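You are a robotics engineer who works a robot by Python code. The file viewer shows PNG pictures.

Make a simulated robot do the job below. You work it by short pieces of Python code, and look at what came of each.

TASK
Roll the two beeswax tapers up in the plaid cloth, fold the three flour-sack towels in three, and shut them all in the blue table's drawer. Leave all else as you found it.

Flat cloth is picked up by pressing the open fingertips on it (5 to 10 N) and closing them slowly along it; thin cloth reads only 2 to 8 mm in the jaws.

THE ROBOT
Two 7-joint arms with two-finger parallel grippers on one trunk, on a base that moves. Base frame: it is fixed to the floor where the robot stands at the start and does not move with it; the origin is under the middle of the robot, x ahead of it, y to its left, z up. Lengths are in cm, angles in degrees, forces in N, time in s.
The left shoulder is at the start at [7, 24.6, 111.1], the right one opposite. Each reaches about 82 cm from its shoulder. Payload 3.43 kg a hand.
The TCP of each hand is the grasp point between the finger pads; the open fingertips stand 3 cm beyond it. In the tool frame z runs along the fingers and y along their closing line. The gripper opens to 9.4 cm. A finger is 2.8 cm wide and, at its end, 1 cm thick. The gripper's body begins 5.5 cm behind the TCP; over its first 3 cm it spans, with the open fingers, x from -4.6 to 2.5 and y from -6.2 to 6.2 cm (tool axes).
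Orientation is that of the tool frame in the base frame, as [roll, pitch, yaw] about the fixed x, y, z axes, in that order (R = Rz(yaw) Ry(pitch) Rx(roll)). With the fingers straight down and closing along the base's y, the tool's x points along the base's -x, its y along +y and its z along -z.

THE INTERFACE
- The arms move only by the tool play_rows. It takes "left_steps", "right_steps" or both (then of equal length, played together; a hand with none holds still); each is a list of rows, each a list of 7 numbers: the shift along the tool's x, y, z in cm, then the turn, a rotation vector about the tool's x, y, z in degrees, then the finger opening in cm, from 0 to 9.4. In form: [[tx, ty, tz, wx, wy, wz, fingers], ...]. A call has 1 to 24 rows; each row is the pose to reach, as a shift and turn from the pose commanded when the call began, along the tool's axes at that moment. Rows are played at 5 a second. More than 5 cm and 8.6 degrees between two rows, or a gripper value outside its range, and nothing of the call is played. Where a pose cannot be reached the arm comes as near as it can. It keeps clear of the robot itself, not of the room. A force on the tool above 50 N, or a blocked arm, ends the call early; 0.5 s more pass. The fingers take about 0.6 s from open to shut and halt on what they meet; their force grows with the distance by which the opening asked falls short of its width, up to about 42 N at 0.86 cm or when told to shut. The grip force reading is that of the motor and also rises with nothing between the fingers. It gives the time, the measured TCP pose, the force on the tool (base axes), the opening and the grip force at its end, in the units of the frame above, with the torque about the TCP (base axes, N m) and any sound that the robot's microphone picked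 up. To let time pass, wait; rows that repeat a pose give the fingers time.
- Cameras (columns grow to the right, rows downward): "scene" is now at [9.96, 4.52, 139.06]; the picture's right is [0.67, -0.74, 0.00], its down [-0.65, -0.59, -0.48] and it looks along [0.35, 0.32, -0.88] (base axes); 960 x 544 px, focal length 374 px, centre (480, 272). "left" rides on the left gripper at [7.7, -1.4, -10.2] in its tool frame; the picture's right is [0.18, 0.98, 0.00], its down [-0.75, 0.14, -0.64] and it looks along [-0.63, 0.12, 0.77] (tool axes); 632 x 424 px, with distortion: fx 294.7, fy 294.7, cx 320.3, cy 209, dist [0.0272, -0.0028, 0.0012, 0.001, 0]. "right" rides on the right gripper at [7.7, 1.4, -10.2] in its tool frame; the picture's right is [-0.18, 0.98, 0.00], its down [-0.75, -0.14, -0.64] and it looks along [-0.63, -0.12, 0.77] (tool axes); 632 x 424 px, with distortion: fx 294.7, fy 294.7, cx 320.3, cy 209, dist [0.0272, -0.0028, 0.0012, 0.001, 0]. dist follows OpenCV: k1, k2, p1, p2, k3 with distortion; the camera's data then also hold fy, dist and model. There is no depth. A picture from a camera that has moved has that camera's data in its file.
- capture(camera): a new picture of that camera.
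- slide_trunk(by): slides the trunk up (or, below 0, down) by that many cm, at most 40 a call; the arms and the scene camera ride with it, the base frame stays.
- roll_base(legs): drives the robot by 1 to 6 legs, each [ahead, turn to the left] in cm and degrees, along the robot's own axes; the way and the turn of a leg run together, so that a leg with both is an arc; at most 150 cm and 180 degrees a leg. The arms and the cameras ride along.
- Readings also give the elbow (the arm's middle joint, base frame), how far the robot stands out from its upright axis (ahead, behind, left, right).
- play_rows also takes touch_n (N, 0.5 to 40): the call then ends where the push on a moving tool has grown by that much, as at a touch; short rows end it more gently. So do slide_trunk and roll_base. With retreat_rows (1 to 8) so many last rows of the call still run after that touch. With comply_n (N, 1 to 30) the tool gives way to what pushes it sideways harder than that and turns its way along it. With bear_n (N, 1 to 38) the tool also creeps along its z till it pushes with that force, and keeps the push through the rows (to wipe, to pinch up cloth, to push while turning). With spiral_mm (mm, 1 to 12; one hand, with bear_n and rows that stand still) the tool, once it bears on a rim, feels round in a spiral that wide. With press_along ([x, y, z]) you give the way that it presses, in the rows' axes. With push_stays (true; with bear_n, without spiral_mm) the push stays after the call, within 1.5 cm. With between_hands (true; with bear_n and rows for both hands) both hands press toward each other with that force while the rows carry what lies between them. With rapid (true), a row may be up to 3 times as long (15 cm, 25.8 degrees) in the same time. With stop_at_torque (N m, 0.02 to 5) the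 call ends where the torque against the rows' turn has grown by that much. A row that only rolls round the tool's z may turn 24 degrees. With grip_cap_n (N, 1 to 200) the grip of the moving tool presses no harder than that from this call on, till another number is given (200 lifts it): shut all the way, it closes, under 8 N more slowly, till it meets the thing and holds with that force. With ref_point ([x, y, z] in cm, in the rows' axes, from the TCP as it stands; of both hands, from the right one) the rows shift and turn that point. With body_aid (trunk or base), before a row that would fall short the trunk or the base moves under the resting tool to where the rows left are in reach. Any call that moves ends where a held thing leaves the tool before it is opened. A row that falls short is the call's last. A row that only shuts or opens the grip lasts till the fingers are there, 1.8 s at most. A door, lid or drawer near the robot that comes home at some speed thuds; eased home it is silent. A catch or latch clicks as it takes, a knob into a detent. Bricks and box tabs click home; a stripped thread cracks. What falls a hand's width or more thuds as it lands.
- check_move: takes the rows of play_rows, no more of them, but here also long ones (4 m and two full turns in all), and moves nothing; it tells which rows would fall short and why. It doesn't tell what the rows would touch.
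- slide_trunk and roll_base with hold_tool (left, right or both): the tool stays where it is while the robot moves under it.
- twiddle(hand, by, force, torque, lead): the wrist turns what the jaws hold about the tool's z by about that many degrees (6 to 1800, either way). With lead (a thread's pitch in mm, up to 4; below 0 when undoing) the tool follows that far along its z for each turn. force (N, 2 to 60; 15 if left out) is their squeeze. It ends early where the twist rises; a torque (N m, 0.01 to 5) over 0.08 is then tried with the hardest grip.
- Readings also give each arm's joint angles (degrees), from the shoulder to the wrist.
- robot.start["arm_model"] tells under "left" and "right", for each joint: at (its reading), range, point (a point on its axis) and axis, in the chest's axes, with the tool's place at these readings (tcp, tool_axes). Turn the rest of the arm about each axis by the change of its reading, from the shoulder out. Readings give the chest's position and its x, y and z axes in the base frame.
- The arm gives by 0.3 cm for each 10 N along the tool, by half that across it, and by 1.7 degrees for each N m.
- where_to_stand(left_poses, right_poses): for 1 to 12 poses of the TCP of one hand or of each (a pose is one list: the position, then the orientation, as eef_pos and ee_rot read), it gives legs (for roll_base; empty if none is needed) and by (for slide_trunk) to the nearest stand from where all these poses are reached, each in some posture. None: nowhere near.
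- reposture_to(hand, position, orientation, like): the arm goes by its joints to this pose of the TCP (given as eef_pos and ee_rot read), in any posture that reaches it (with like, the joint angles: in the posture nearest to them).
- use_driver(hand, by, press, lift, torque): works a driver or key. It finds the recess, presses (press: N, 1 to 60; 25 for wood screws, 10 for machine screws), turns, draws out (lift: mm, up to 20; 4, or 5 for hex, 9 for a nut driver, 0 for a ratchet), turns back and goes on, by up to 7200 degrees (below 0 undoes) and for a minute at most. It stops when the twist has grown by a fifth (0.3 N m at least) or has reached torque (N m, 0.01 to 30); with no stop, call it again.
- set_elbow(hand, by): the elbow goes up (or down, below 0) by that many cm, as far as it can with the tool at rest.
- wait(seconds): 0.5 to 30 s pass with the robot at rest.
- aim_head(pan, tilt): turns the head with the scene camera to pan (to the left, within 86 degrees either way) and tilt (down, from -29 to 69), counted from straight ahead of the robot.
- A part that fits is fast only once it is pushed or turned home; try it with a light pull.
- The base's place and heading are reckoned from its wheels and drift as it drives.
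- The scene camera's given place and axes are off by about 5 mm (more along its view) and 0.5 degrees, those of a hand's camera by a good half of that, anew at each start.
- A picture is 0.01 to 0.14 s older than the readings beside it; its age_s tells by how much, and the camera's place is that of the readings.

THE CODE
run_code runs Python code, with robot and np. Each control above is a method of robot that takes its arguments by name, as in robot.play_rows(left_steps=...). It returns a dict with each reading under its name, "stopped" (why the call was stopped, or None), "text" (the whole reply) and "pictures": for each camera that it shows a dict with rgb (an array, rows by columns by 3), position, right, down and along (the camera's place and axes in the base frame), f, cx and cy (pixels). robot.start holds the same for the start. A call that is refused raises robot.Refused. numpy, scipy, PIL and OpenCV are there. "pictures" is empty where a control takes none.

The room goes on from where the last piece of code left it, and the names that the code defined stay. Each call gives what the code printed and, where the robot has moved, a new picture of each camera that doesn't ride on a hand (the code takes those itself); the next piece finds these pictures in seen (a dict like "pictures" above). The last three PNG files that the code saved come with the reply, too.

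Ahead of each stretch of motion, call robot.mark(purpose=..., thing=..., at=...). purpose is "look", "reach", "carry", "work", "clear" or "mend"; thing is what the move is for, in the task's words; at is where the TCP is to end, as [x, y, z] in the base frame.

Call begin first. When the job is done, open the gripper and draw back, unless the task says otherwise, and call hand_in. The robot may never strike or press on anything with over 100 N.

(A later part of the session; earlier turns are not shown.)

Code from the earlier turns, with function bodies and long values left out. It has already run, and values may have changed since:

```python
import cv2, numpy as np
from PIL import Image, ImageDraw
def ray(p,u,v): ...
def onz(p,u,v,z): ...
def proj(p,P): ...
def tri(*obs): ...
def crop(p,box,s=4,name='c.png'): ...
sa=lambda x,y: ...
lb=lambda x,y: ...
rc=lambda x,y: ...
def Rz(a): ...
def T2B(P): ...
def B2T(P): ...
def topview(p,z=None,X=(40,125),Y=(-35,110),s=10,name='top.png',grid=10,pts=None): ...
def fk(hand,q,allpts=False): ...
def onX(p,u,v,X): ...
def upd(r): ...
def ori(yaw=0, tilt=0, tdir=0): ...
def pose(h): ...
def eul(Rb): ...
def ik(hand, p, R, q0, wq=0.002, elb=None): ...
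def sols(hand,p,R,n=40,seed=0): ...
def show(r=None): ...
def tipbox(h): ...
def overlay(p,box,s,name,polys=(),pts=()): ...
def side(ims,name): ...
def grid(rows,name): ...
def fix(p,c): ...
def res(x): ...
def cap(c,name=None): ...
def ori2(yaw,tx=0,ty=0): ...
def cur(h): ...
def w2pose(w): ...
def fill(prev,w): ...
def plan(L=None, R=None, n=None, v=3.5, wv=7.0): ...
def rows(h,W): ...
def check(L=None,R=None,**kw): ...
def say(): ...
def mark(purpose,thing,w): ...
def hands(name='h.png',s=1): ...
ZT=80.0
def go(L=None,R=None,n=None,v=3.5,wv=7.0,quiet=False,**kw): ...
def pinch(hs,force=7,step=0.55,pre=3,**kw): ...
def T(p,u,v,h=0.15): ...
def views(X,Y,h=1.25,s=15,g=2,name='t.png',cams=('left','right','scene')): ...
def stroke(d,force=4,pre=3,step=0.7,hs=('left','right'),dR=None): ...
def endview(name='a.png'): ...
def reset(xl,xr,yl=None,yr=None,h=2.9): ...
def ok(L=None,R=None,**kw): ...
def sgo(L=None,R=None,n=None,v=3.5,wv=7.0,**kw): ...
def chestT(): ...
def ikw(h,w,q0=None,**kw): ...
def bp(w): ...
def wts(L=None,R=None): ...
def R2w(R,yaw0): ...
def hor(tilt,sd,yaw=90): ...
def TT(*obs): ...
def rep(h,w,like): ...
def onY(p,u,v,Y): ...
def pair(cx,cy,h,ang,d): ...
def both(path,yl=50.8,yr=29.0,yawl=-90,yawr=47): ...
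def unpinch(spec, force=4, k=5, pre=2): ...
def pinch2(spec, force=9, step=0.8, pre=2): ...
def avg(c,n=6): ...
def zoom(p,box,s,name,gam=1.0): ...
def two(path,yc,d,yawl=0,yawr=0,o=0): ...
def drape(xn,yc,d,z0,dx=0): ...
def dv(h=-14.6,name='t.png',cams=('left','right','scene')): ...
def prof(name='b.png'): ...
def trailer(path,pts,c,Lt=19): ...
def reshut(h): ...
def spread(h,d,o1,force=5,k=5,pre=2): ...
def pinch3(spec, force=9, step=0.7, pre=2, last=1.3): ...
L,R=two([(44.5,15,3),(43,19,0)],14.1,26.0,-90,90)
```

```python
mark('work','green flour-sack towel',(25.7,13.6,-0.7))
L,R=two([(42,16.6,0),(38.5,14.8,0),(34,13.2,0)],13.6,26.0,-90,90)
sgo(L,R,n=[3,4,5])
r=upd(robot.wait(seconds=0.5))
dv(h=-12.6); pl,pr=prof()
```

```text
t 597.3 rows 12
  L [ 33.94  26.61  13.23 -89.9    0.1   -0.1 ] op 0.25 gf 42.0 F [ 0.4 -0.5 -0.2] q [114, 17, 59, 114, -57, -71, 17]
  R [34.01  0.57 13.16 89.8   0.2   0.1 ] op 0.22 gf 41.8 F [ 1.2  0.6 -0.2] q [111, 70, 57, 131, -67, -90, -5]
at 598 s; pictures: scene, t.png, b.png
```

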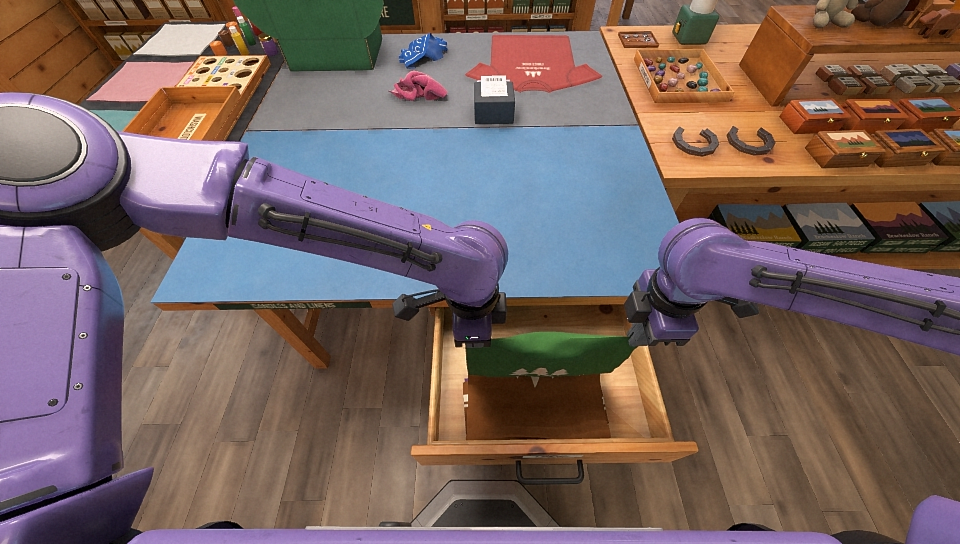

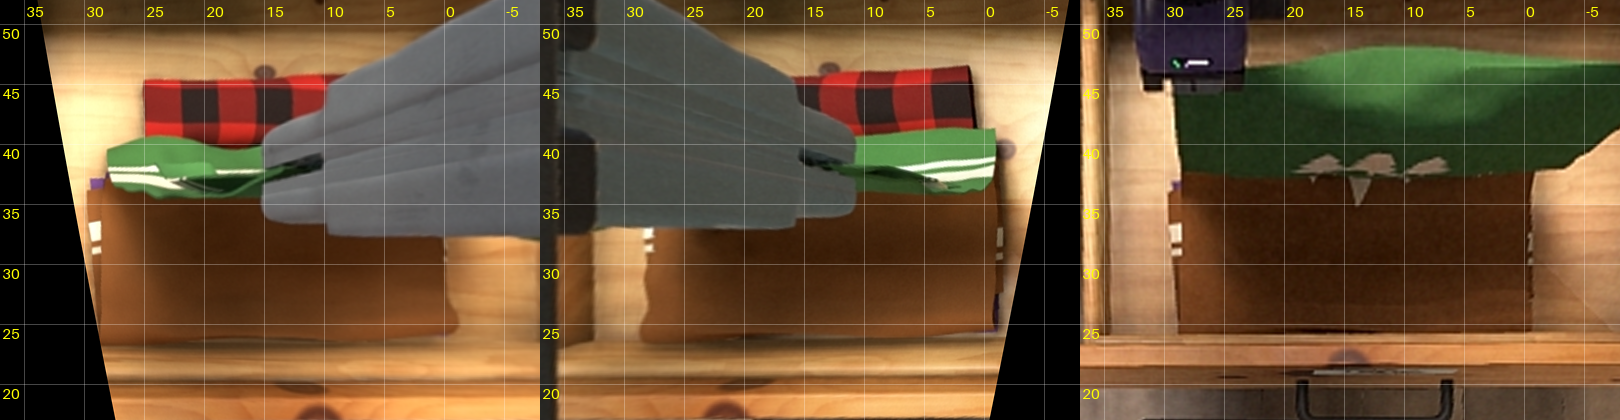

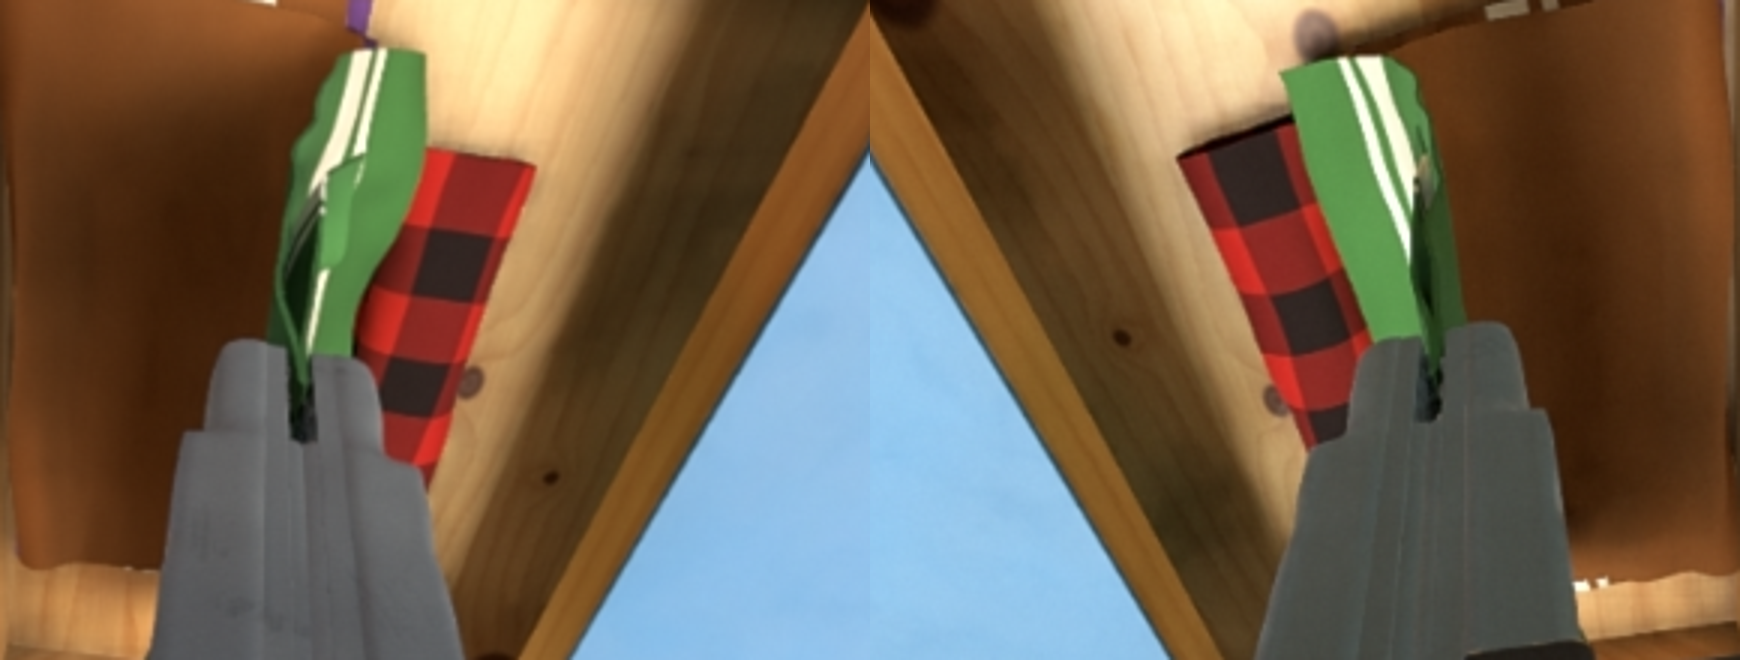

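```python
L,R=two([(30.8,8.8,-2),(27.2,4.2,-4),(25.0,-0.6,-3)],13.6,26.0,-90,90)
sgo(L,R,n=[4,4,4])
dv(h=-12.8); pl,pr=prof()
```

```text
t 601.2 rows 12
  L [ 24.97  26.78  -0.6  -90.1   -3.1    0.11] op 0.25 gf 41.8 F [ 0.3 -0.6  0. ] q [99, 7, 48, 117, -82, -57, 33]
  R [25.03  0.55 -0.6  90.19 -3.1  -0.31] op 0.22 gf 41.9 F [ 0.1 -0.   0.3] q [92, 69, 46, 134, -98, -73, 0]
at 601 s; pictures: scene, t.png, b.png
```

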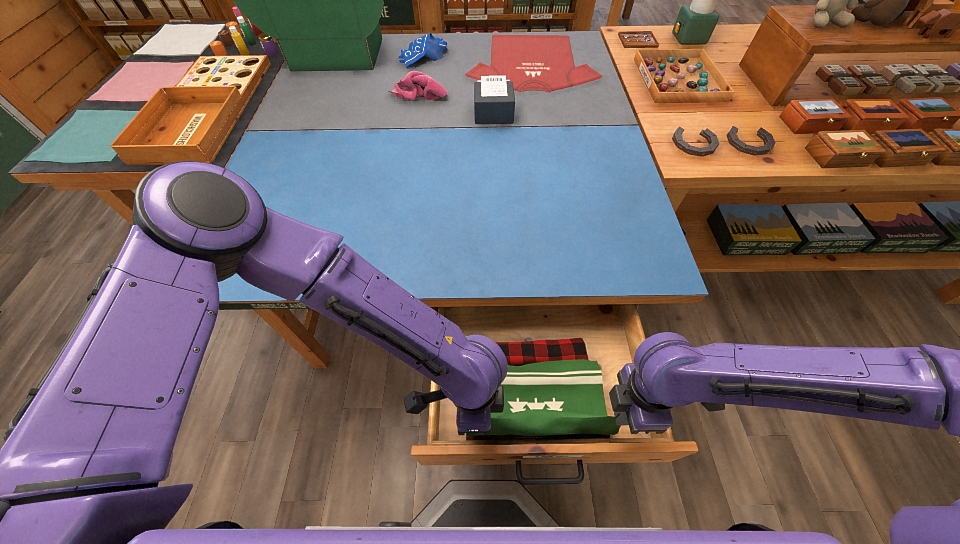

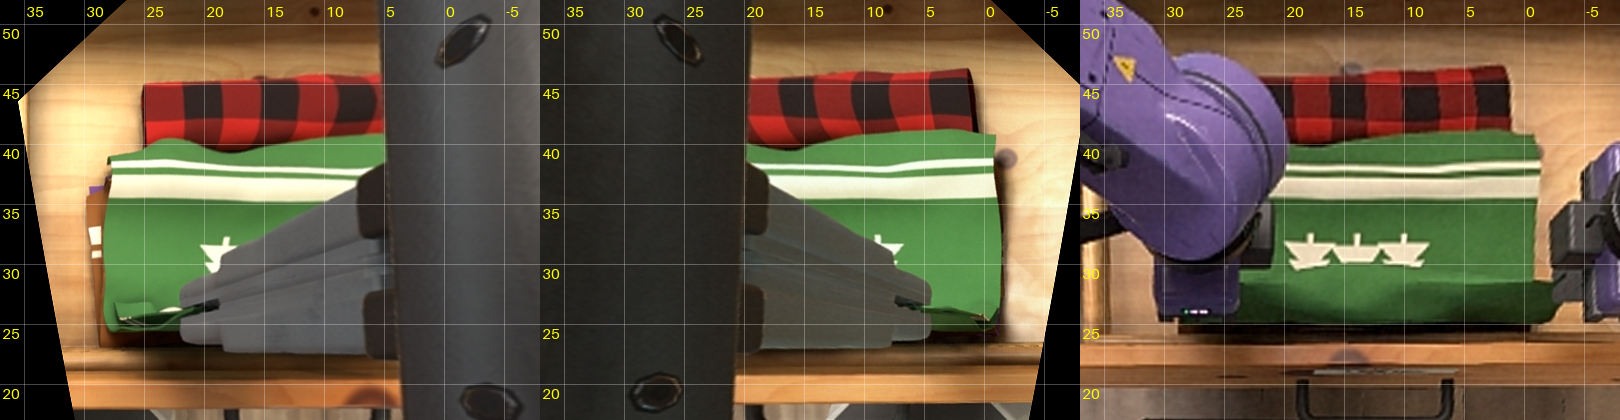

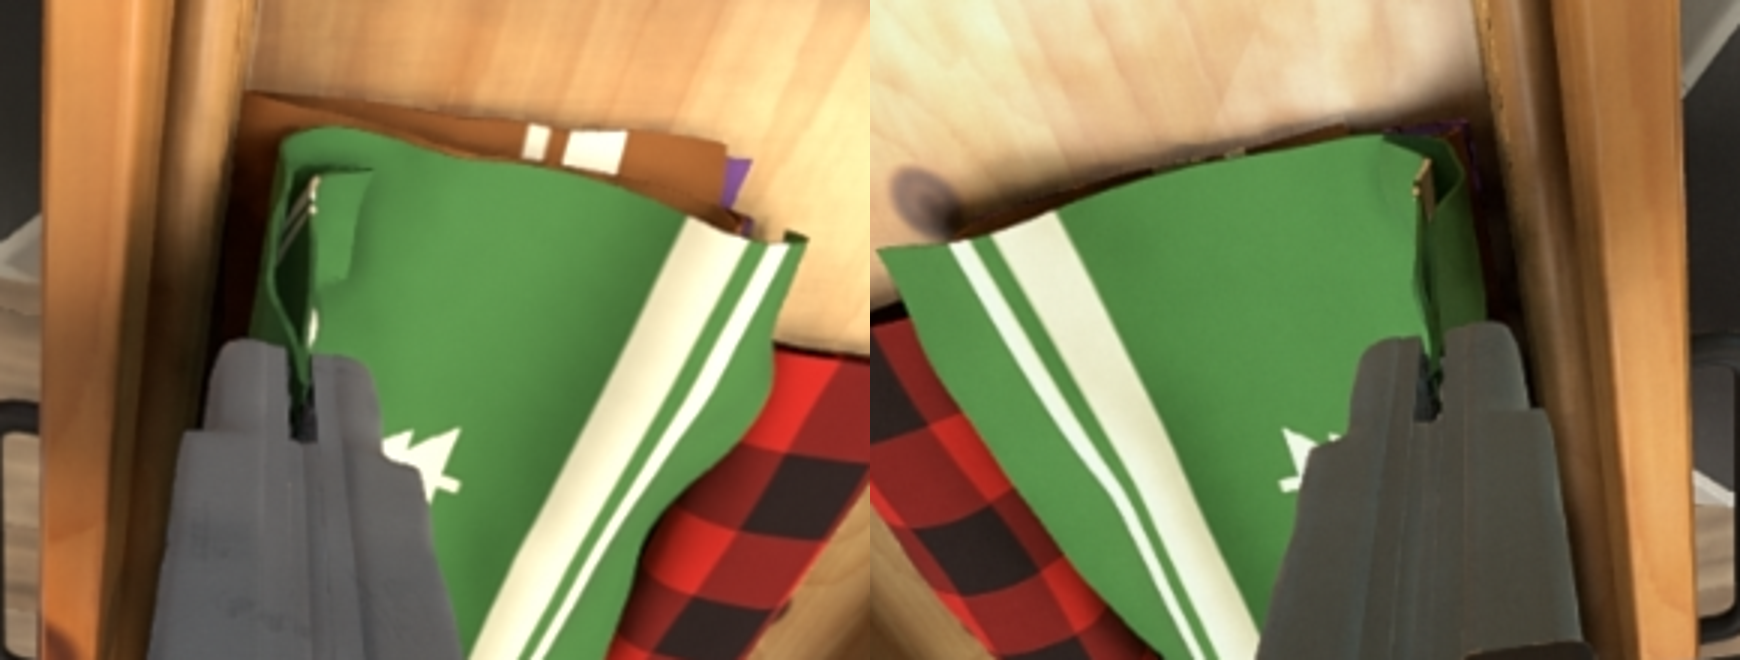

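```python
L,R=two([(29.2,-2.8,0),(33.3,-6.4,-3),(36.7,-9.5,-7),(38.3,-11.2,-10)],13.6,26.0,-90,90)
mark('work','green flour-sack towel',(38.3,13.6,-11.2))
sgo(L[:2],R[:2],n=[4,4])
hands('a.png',s=1.3)
sgo(L[2:],R[2:],n=[4,3])
hands(s=1.3); dv(h=-12.5)
```

```text
t 603.8 rows 8
  L [ 33.32  26.61  -6.47 -90.19  -2.7    0.31] op 0.25 gf 41.4 F [-0.1 -0.4 -0.1] q [90, 6, 47, 96, -77, -56, 14]
  R [33.33  0.62 -6.39 89.9  -2.7   0.  ] op 0.22 gf 42.1 F [0.2 0.5 0.3] q [84, 55, 52, 111, -92, -62, -10]
 t 605.8 rows 7
  L [ 38.3   26.54 -11.19 -89.81 -10.3   -0.13] op 0.25 gf 41.9 F [-0.1 -0.8  0.3] q [77, 4, 52, 70, -61, -62, -10]
  R [ 38.21   0.59 -11.2   89.9  -10.1    0.02] op 0.22 gf 41.7 F [0.2 0.5 0.2] q [77, 41, 55, 87, -73, -62, -27]
at 606 s; pictures: scene, a.png, h.png, t.png
```

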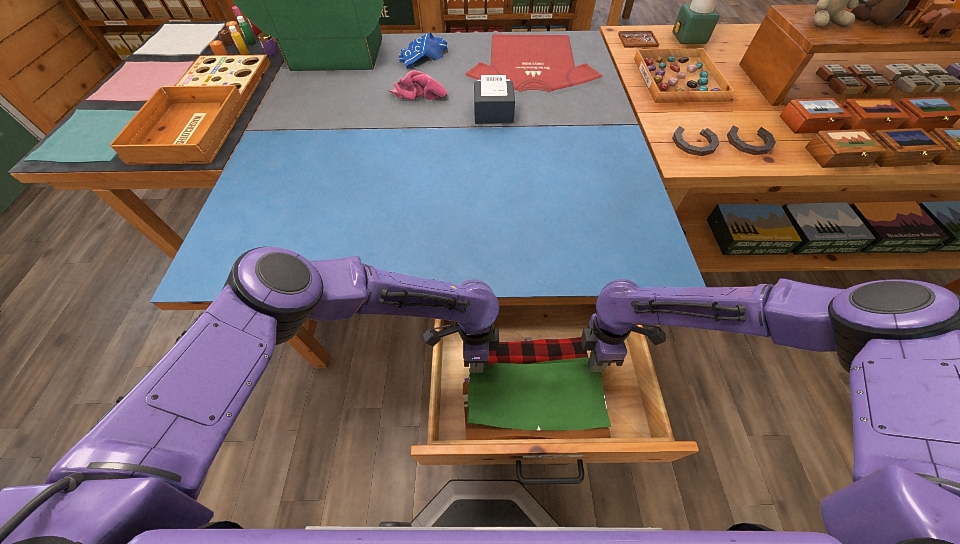

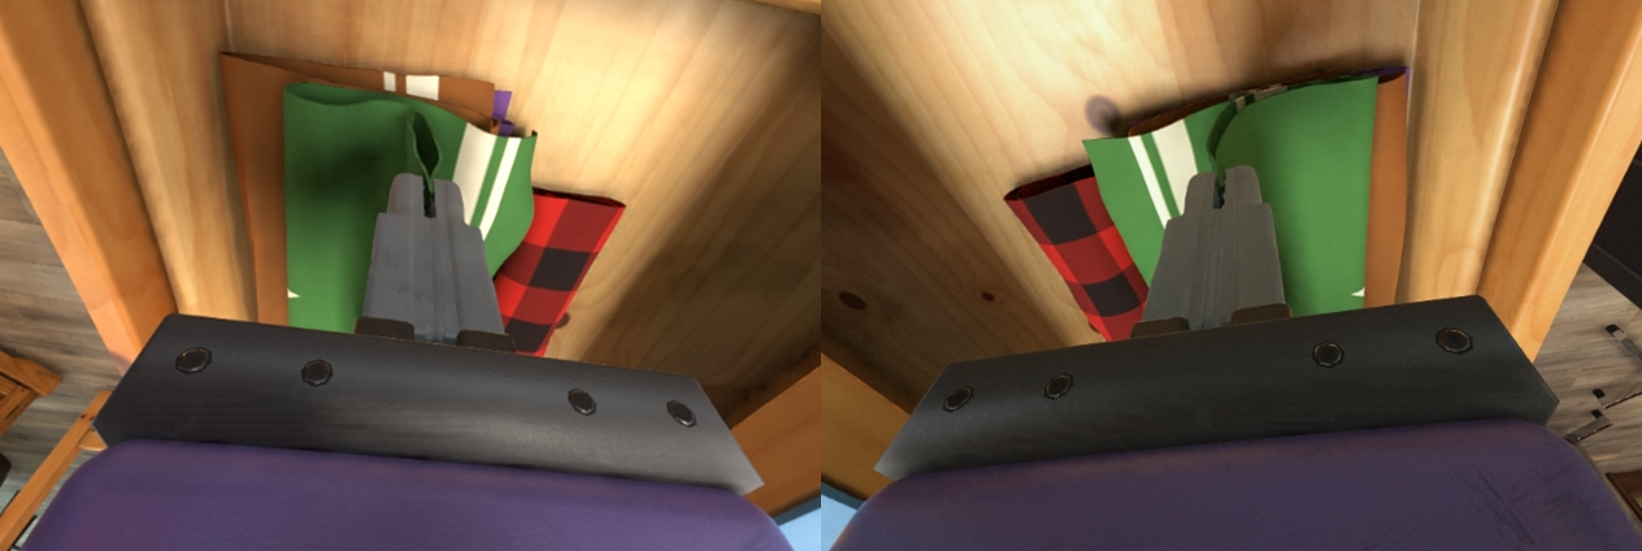

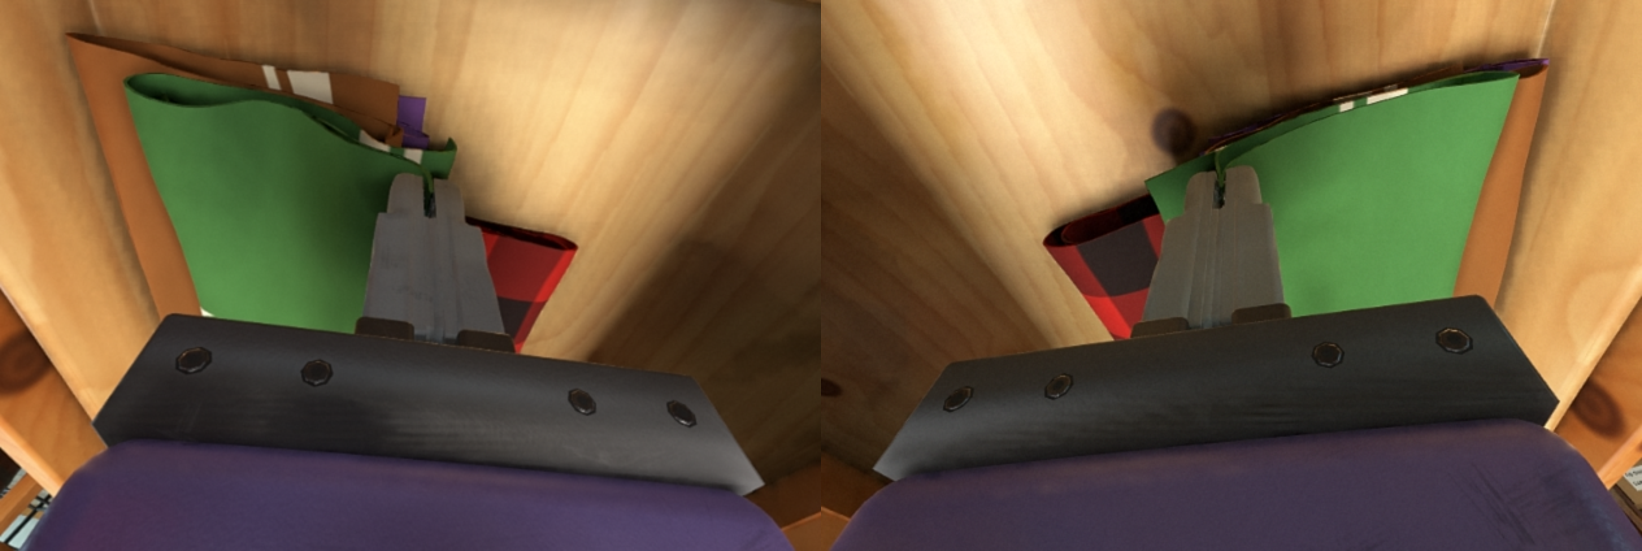

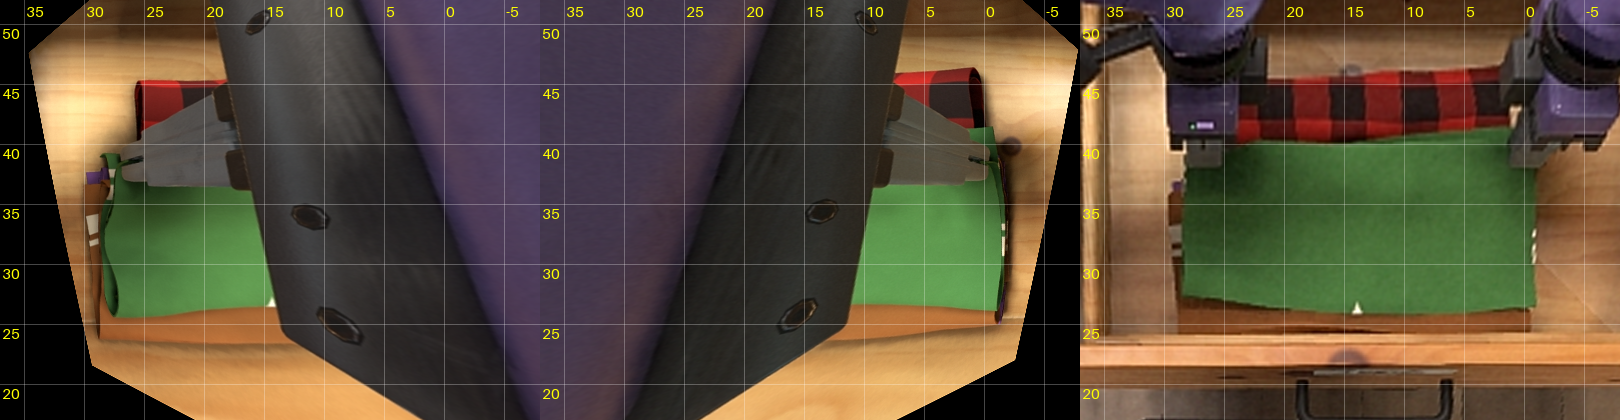

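```python
mark('clear','green flour-sack towel',(37,13.6,2))
L,R=two([(38.6,-10.7,-10),(40.0,-9.0,-8),(37,1,0)],13.6,26.0,-90,90,o=2.2)
sgo(L,R,n=[3,3,5])
dv(h=-12.5); hands(s=1.3); zoom(avg('scene',3),(420,320,660,480),5,'z.png',0.8)
```

```text
t 608.8 rows 11
  L [ 37.    26.7    1.01 -90.     0.1   -0.  ] op 2.2 gf 0.0 F [ 0.  -0.2  0.2] q [99, 11, 51, 100, -71, -61, 12]
  R [37.06  0.6   1.01 90.1  -0.1   0.1 ] op 2.23 gf 0.0 F [ 0.4  0.1 -0.2] q [94, 58, 54, 115, -83, -70, -11]
at 609 s; pictures: scene, t.png, h.png, z.png
```

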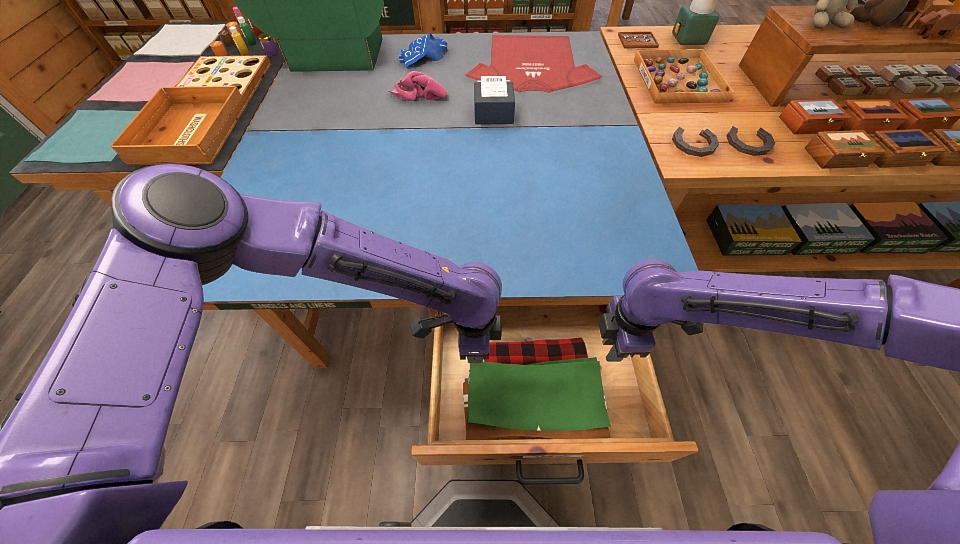

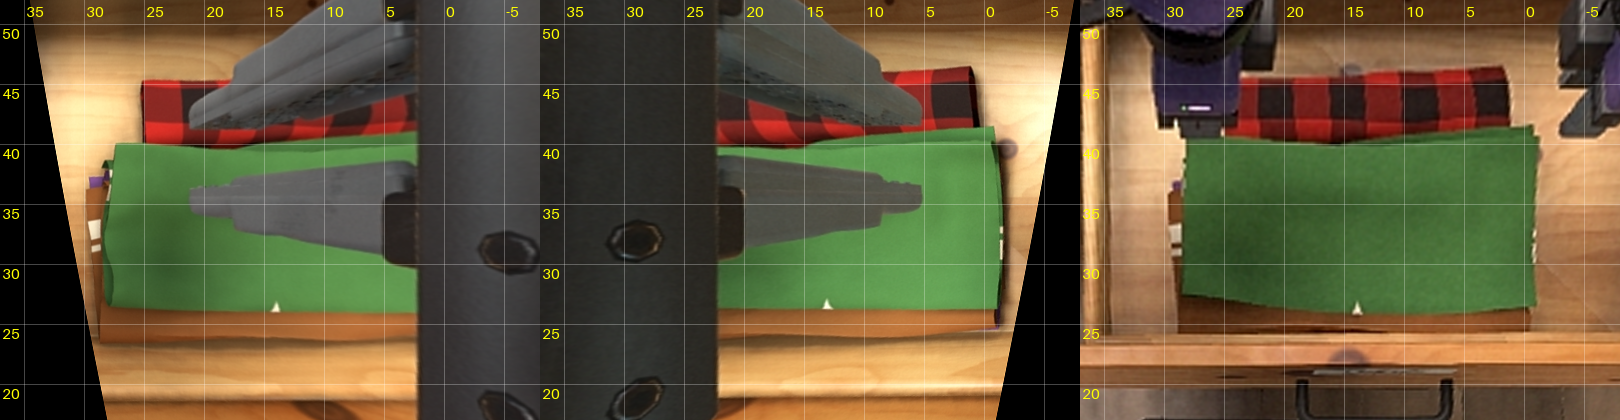

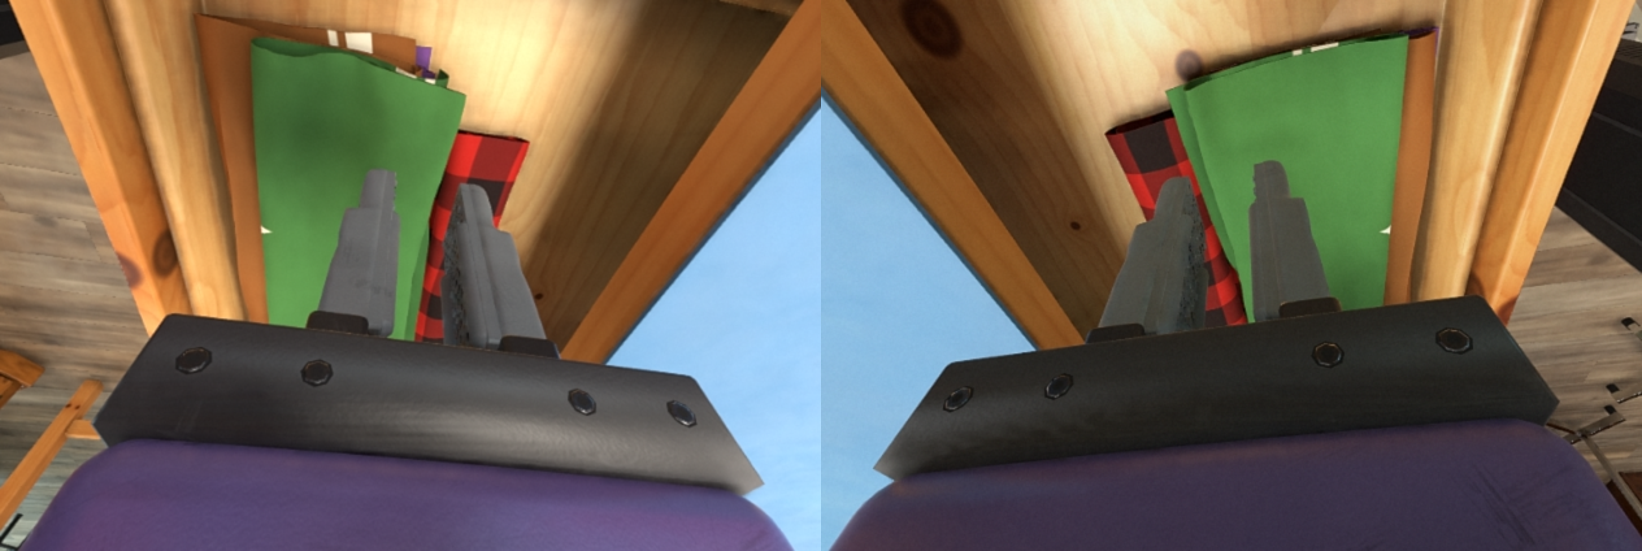

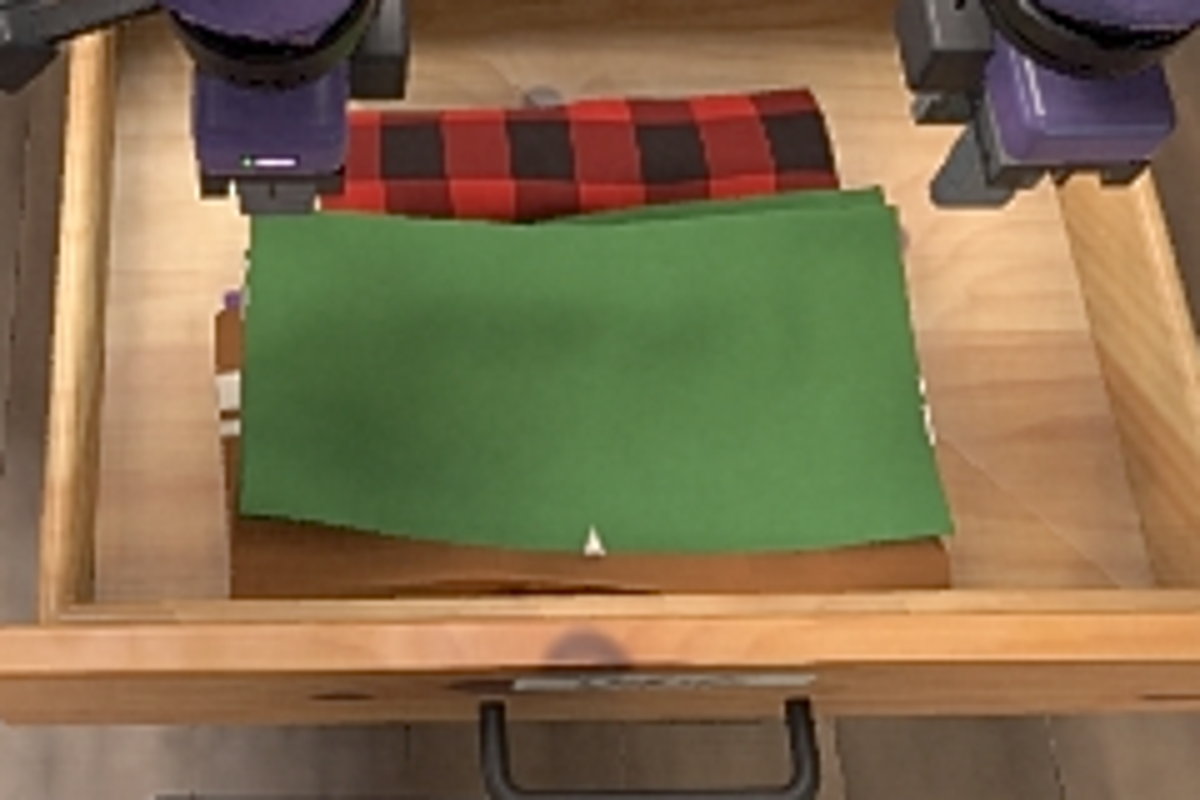

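```python
ps=avg('scene',3)
print('panel top outer',T(ps,430,455,-5.5),T(ps,680,450,-5.5),'inner',T(ps,430,446,-5.5),T(ps,680,442,-5.5))
print('handle',T(ps,550,482,-12.1))
import io,contextlib
def qs(h,W):
    return None
for yaw in (0,30,60,90):
  for tx in (35,45,55):
    for ty in (0,-15,15):
        R=[(27,6,3,(90+yaw)/2,tx*0.4,ty*0.5,1),(17,11.5,-2,yaw,tx*0.9,ty,0),(18,12.3,-8.6,yaw,tx,ty,0),(34,12.3,-8.6,yaw,tx,ty,0),(51,12.3,-8.6,yaw,tx,ty,0)]
        f=io.StringIO()
        with contextlib.redirect_stdout(f):
            try: o=ok(None,R)
            except Exception as e: o=str(e)[:80]
        print(yaw,tx,ty,o,f.getvalue()[30:130].replace('\n',' '))
```

```text
panel top outer [20.29 35.01 -5.5 ] [ 20.81 -10.52  -5.5 ] inner [21.8  35.12 -5.5 ] [ 22.16 -10.94  -5.5 ]
handle [ 16.5   12.68 -12.1 ]
0 35 0 False hort: row 7, 8, 9, 10, 11, 12, 13, 14 (row 7: joint 4 at its end (1 is at the shoulder); short by 1.
0 35 -15 False hort: row 8, 9, 10, 11, 12, 23, 24 (row 8: joint 4 at its end (1 is at the shoulder); short by 1.0 c
0 35 15 False hort: row 7, 8, 9, 10, 11, 12, 13, 14, 15, 16, 17, 18, 19, 20 (row 7: joint 4 at its end (1 is at th
0 45 0 False hort: row 6, 7, 8, 9, 10, 11, 12, 13, 14 (row 6: joint 4 at its end (1 is at the shoulder); short by
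0 45 -15 False hort: row 7, 8, 9, 10, 11, 12 (row 7: joint 4 at its end (1 is at the shoulder); short by 1.0 cm and
0 45 15 False hort: row 6, 7, 8, 9, 10, 11, 12, 13, 14, 15, 16, 17, 18, 19, 20, 21, 22, 23 (row 6: joint 4 at its 
0 55 0 False hort: row 7, 8, 9, 10, 11, 12, 13, 14, 15, 16, 17 (row 7: joint 4 at its end (1 is at the shoulder);
0 55 -15 False hort: row 7, 8, 9, 10, 11, 12, 13 (row 7: joint 4 at its end (1 is at the shoulder); short by 0.4 cm
0 55 15 False hort: row 7, 8, 9, 10, 11, 12, 13, 14, 15, 16, 17, 18, 19, 20, 21, 22, 23, 24 (row 7: joint 4 at its
30 35 0 False hort: row 6, 7, 8, 9, 10, 11, 12 (row 6: joint 4 at its end (1 is at the shoulder); short by 2.0 cm 
30 35 -15 False hort: row 7, 8, 9, 10, 11, 22, 23 (row 7: joint 4 at its end (1 is at the shoulder); short by 2.7 cm
30 35 15 False hort: row 6, 7, 8, 9, 10, 11, 12, 13, 14, 15, 16, 17, 18 (row 6: joint 4 at its end (1 is at the sho
30 45 0 False hort: row 6, 7, 8, 9, 10, 11, 12, 13 (row 6: joint 4 at its end (1 is at the shoulder); short by 0.7
30 45 -15 False hort: row 7, 8, 9, 10, 11 (row 7: joint 4 at its end (1 is at the shoulder); short by 1.5 cm and 4.0
30 45 15 False hort: row 6, 7, 8, 9, 10, 11, 12, 13, 14, 15, 16, 17, 18, 19, 20, 21, 22, 23 (row 6: joint 4 at its 
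30 55 0 False hort: row 6, 7, 8, 9, 10, 11, 12, 13 (row 6: joint 4 at its end (1 is at the shoulder); short by 1.5
30 55 -15 False hort: row 6, 7, 8, 9, 10, 11 (row 6: joint 4 at its end (1 is at the shoulder); short by 0.4 cm and 
30 55 15 False hort: row 6, 7, 8, 9, 10, 11, 12, 13, 14, 15, 16, 17, 18, 19, 20, 21, 22, 23, 24 (row 6: joint 4 at 
60 35 0 False hort: row 5, 6, 7, 8, 9 (row 5: joint 4 at its end (1 is at the shoulder); short by 3.2 cm and 6.0 d
60 35 -15 False hort: row 5, 6, 7, 8, 19, 20 (row 5: joint 4 at its end (1 is at the shoulder); short by 1.1 cm and 
60 35 15 False hort: row 5, 6, 7, 8, 9, 10, 11, 12, 13, 14, 15 (row 5: joint 4 at its end (1 is at the shoulder); s
60 45 0 False hort: row 4, 5, 6, 7, 8, 9 (row 4: joint 4 at its end (1 is at the shoulder); short by 0.7 cm and 1.
60 45 -15 False hort: row 5, 6, 7, 8 (row 5: joint 4 at its end (1 is at the shoulder); short by 2.1 cm and 4.0 degr
60 45 15 False hort: row 4, 5, 6, 7, 8, 9, 10, 11, 12, 13, 14, 15, 16, 17, 18, 19, 20 (row 4: joint 4 at its end (1
60 55 0 False hort: row 4, 5, 6, 7, 8, 9, 10 (row 4: joint 4 at its end (1 is at the shoulder); short by 1.4 cm an
60 55 -15 False hort: row 4, 5, 6, 7, 8 (row 4: joint 4 at its end (1 is at the shoulder); short by 0.4 cm and 1.0 d
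60 55 15 False hort: row 4, 5, 6, 7, 8, 9, 10, 11, 12, 13, 14, 15, 16, 17, 18, 19, 20, 21 (row 4: joint 4 at its en
90 35 0 False hort: row 5, 6, 7, 8 (row 5: joint 4 at its end (1 is at the shoulder); short by 3.2 cm and 4.0 degr
90 35 -15 False hort: row 5, 6, 7, 19, 20 (row 5: joint 4 at its end (1 is at the shoulder); short by 1.0 cm and 1.0
90 35 15 False hort: row 5, 6, 7, 8, 9, 10, 16, 17, 18, 19, 20 (row 5: joint 4 at its end (1 is at the shoulder); s
90 45 0 False hort: row 4, 5, 6, 7, 8, 9 (row 4: joint 4 at its end (1 is at the shoulder); short by 0.7 cm and 1.
90 45 -15 False hort: row 5, 6, 7 (row 5: joint 4 at its end (1 is at the shoulder); short by 2.5 cm and 4.0 degrees
90 45 15 False hort: row 4, 5, 6, 7, 8, 9, 10, 19, 20 (row 4: joint 4 at its end (1 is at the shoulder); short by 0
90 55 0 False hort: row 4, 5, 6, 7, 8, 9 (row 4: joint 4 at its end (1 is at the shoulder); short by 1.5 cm and 3.
90 55 -15 False hort: row 4, 5, 6, 7 (row 4: joint 4 at its end (1 is at the shoulder); short by 0.4 cm and 1.0 degr
90 55 15 False hort: row 4, 5, 6, 7, 8, 9, 10, 11 (row 4: joint 4 at its end (1 is at the shoulder); short by 1.6 c
at 609 s; pictures: scene
```

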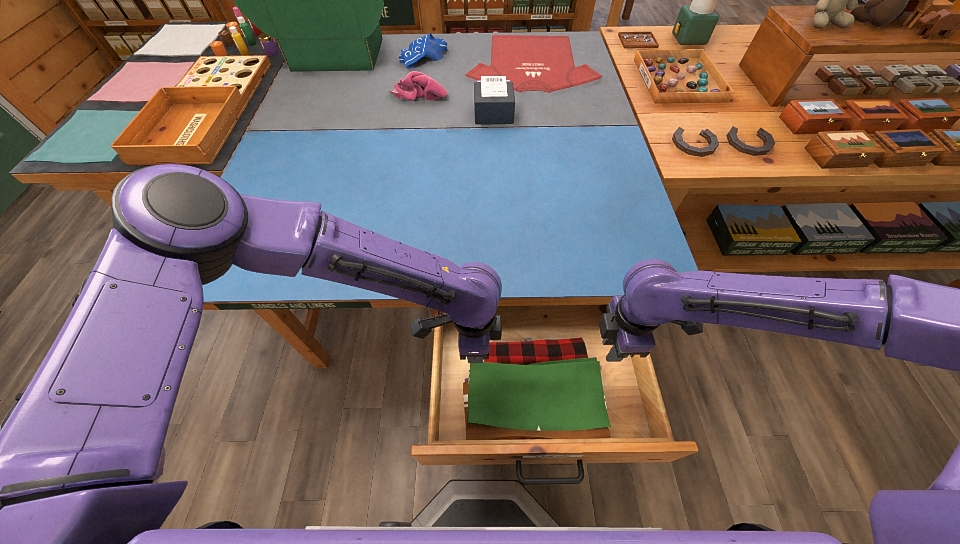

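```python
for yaw in (0,45,90):
  for t0,t1,ty in ((15,45,-20),(20,50,-25),(12,45,-12),(25,50,-20)):
        R=[(28,5.5,-0.5,(90+yaw)/2,t0*0.2,ty*0.2,1),(17.3,11.5,-3,yaw,t0*0.7,ty*0.5,0),(17,12.5,-8.8,yaw,t0,ty*0.6,0),(34,12.5,-8.8,yaw,(t0+t1)/2+5,ty*0.9,0),(50.5,12.5,-8.8,yaw,t1,ty,0)]
        f=io.StringIO()
        with contextlib.redirect_stdout(f):
            try: o=ok(None,R)
            except Exception as e: o=str(e)[:80]
        print(yaw,t0,t1,ty,o,f.getvalue()[30:190].replace('\n',' '))
```

```text
0 15 45 -20 True 
0 20 50 -25 False hort: row 24 (row 24: the arm would meet the other arm; short by 1.3 cm and 1.0 degrees; another posture of the arm reaches the last pose; with body_aid the rob
0 12 45 -12 True 
0 25 50 -20 True 
45 15 45 -20 True 
45 20 50 -25 False hort: row 20 (row 20: the arm would meet the other arm; short by 1.3 cm and 1.0 degrees; the last pose is in reach with the trunk moved by 5.0 cm; with body_aid
45 12 45 -12 True 
45 25 50 -20 True 
90 15 45 -20 True 
90 20 50 -25 False hort: row 20 (row 20: the arm would meet the other arm; short by 1.3 cm and 1.0 degrees; another posture of the arm reaches the last pose; with body_aid the rob
90 12 45 -12 True 
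90 25 50 -20 True
at 609 s; pictures: scene
```

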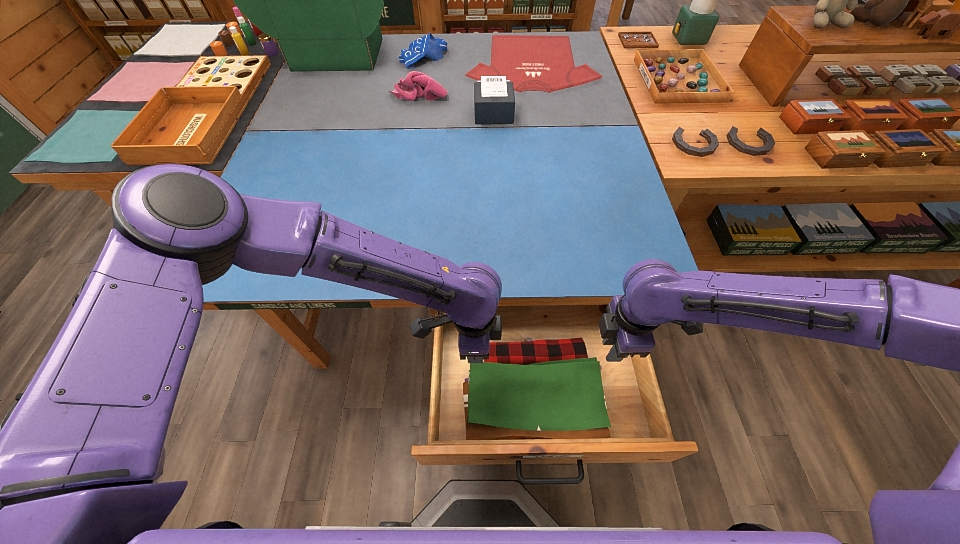

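```python
def corners(w):
    p,Rm=w2pose(np.array(w,float)); out=[]
    for (xs,ys,zs) in (((-1.4,1.4),(-1.2,1.2),(3,0)),((-2,2),(-2.2,2.2),(-0.5,-5.5)),((-4.6,2.5),(-6.2,6.2),(-5.5,-8.5)),((-7,3),(-6.5,6.5),(-9,-17))):
        P=np.array([p+Rm@np.array([x,y,z]) for x in xs for y in ys for z in zs]); out.append(P)
    return out
p,Rm=w2pose(np.array([50.3,12.5,-8.8,0,50,-20,0.])); print(p)
for P in corners([50.3,12.5,-8.8,0,50,-20,0.]):
    i=np.argmax(P[:,0]); print('max X corner',P[i].round(1),' z range',P[:,2].min().round(1),P[:,2].max().round(1))
R=[(28,5.5,-0.5,45,5,-4,1),(17.3,11.5,-3,0,17,-10,0),(17.3,12.5,-8.6,0,25,-12,0)]
L=[(36,35,8,-70,0,0,2.2),(33,47,14,-45,0,0,3),(32,50,15,-40,0,0,4)]
print(ok(L,R))
mark('reach',"blue table's drawer",(17.3,12.5,-8.6))
sgo(L,R,n=[7,7,4])
cap('right','r.png');
```

```text
[48.05 13.4  72.97]
max X corner [51.4 13.8 71.9]  z range 69.8 74.4
max X corner [49.3 15.9 74.1]  z range 71.1 78.4
max X corner [47.8 21.5 77.8]  z range 72.5 83.3
max X corner [46.7 23.2 81.6]  z range 74.1 90.2
True
 t 613.0 rows 19
  L [ 31.97  49.91  15.03 -40.2    0.02  -0.28] op 4.0 gf 0.1 F [ 0.1 -0.8 -0.1] q [145, 60, 24, 136, -62, -74, 41]
  R [ 17.26  12.44  -8.58  -0.1   24.97 -11.94] op 0.0 gf 32.9 F [-0.1  1.  -0.2] q [55, 26, 47, 125, -127, -118, 165]
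at 613 s; pictures: scene, r.png
```

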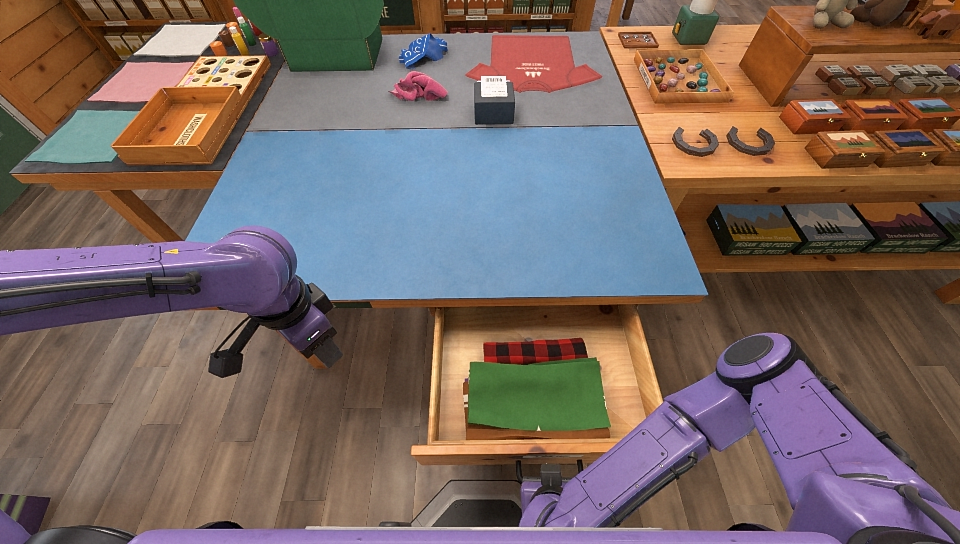

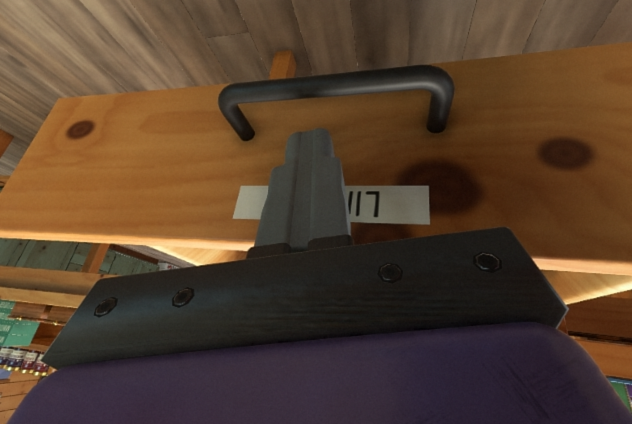

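```python
R=[(20.5,12.5,-8.7,0,27,-13,0),(34,12.5,-8.8,0,41,-18,0),(46.5,12.5,-8.8,0,49,-20,0)]
print(ok(None,R+[(51,12.5,-8.8,0,50,-20,0)],n=[5,9,10,4]))
mark('work',"blue table's drawer",(50,12.5,-8.8))
sgo(None,R,n=[5,9,10])
cap('right','r.png');
```

```text
True
 t 618.3 rows 24
  L [ 32.    49.93  15.   -40.2   -0.05  -0.22] op 4.0 gf 0.1 F [-0.5 -0.8 -0.2] q [145, 60, 24, 136, -62, -74, 41]
  R [ 46.44  12.6   -8.85   0.03  48.68 -20.02] op 0.0 gf 32.5 F [-2.9  1.6 -1.6] q [68, 14, 50, 88, -136, -96, 144]
at 618 s; pictures: scene, r.png
```

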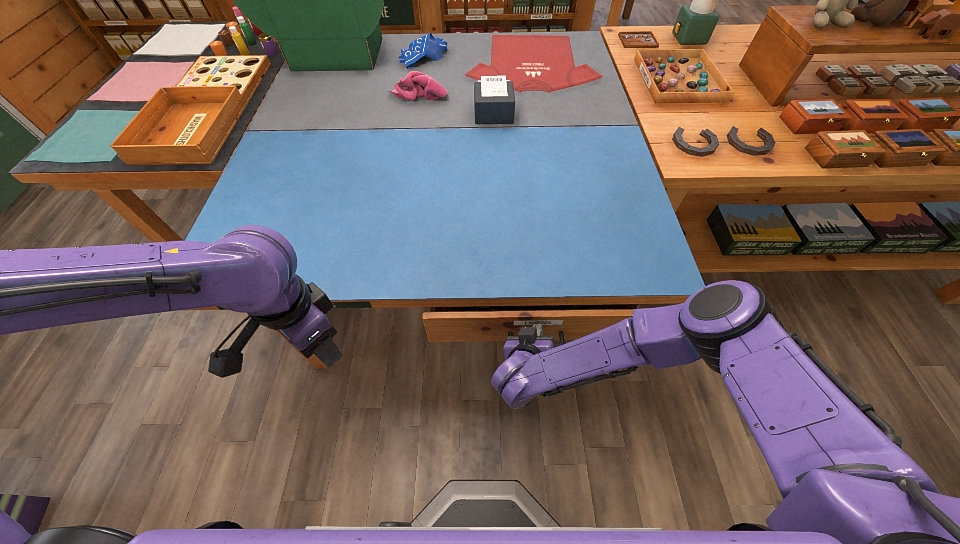

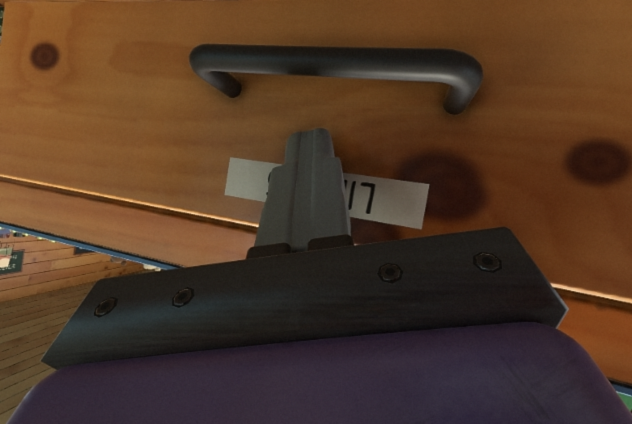

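```python
r=go(None,[(51.2,12.5,-8.8,0,50,-20,0)],n=[12],touch_n=6)
print([l for l in r['text'].split('\n') if 'sound' in l.lower()])
cap('right','r.png');
```

```text
>> stopped in row 11 (right hand): the force on the tool changed by as much as was asked; the commanded pose now lies on the row's line, as far along as the tool got {'heard': 'thud'}
 t 621.1 rows 12
  L [ 31.96  49.9   15.03 -40.2    0.02  -0.28] op 4.0 gf 0.0 F [-0.5 -1.2  0.3] q [145, 60, 24, 136, -62, -74, 41]
  R [ 49.91  12.6   -8.81   0.39  49.76 -19.74] op 0.0 gf 33.5 F [-3.5  0.7 -2.8] q [69, 13, 50, 82, -138, -90, 140]
[]
at 621 s; pictures: scene, r.png
```

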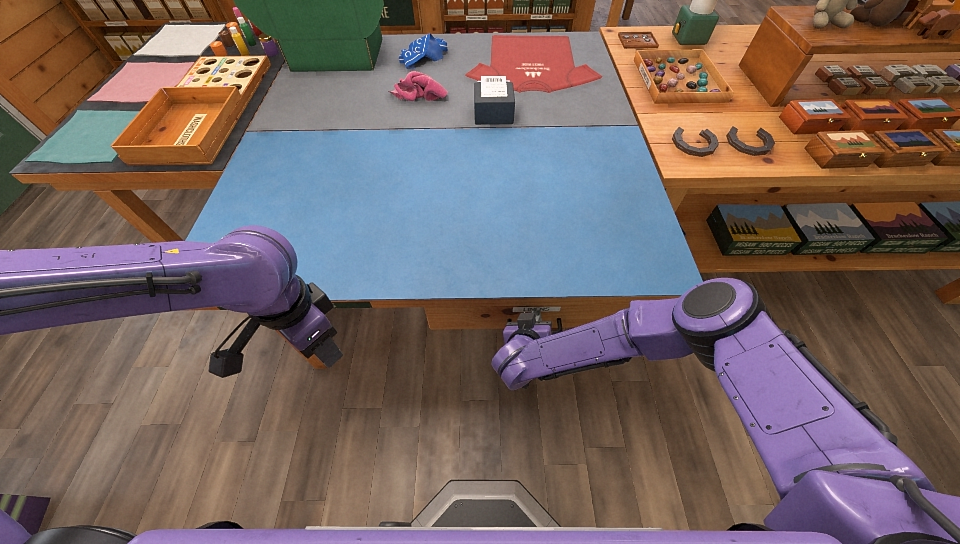

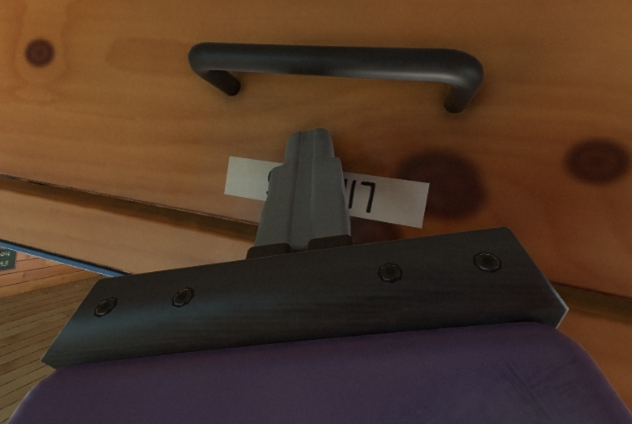

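```python
mark('clear',"blue table's drawer",(33,2,3))
R=[(43,12,-6,0,44,-19,1.5),(33,3,2,0,22,-14,5)]
print(ok(None,R))
sgo(None,R,n=[4,6])
ps=avg('scene',3); pr=avg('right',2); pl=avg('left',2)
zoom(ps,(400,270,700,400),5,'z.png',0.8)
side([Image.fromarray(pl['rgb']),Image.fromarray(pr['rgb'])],'h.png')
topview(ps,z=ZT-12.1,X=(38,60),Y=(-16,42),s=20,grid=2,name='a.png');
```

```text
True
 t 623.7 rows 10
  L [ 32.01  49.9   15.01 -40.2   -0.05  -0.22] op 4.0 gf 0.0 F [ 0.3 -1.1 -0.1] q [145, 60, 24, 136, -62, -74, 41]
  R [ 32.92   2.96   1.93  -0.11  22.61 -13.88] op 4.99 gf 0.0 F [-0.2  0.2 -0.3] q [90, 52, 48, 134, -117, -93, 126]
at 624 s; pictures: scene, z.png, h.png, a.png
```

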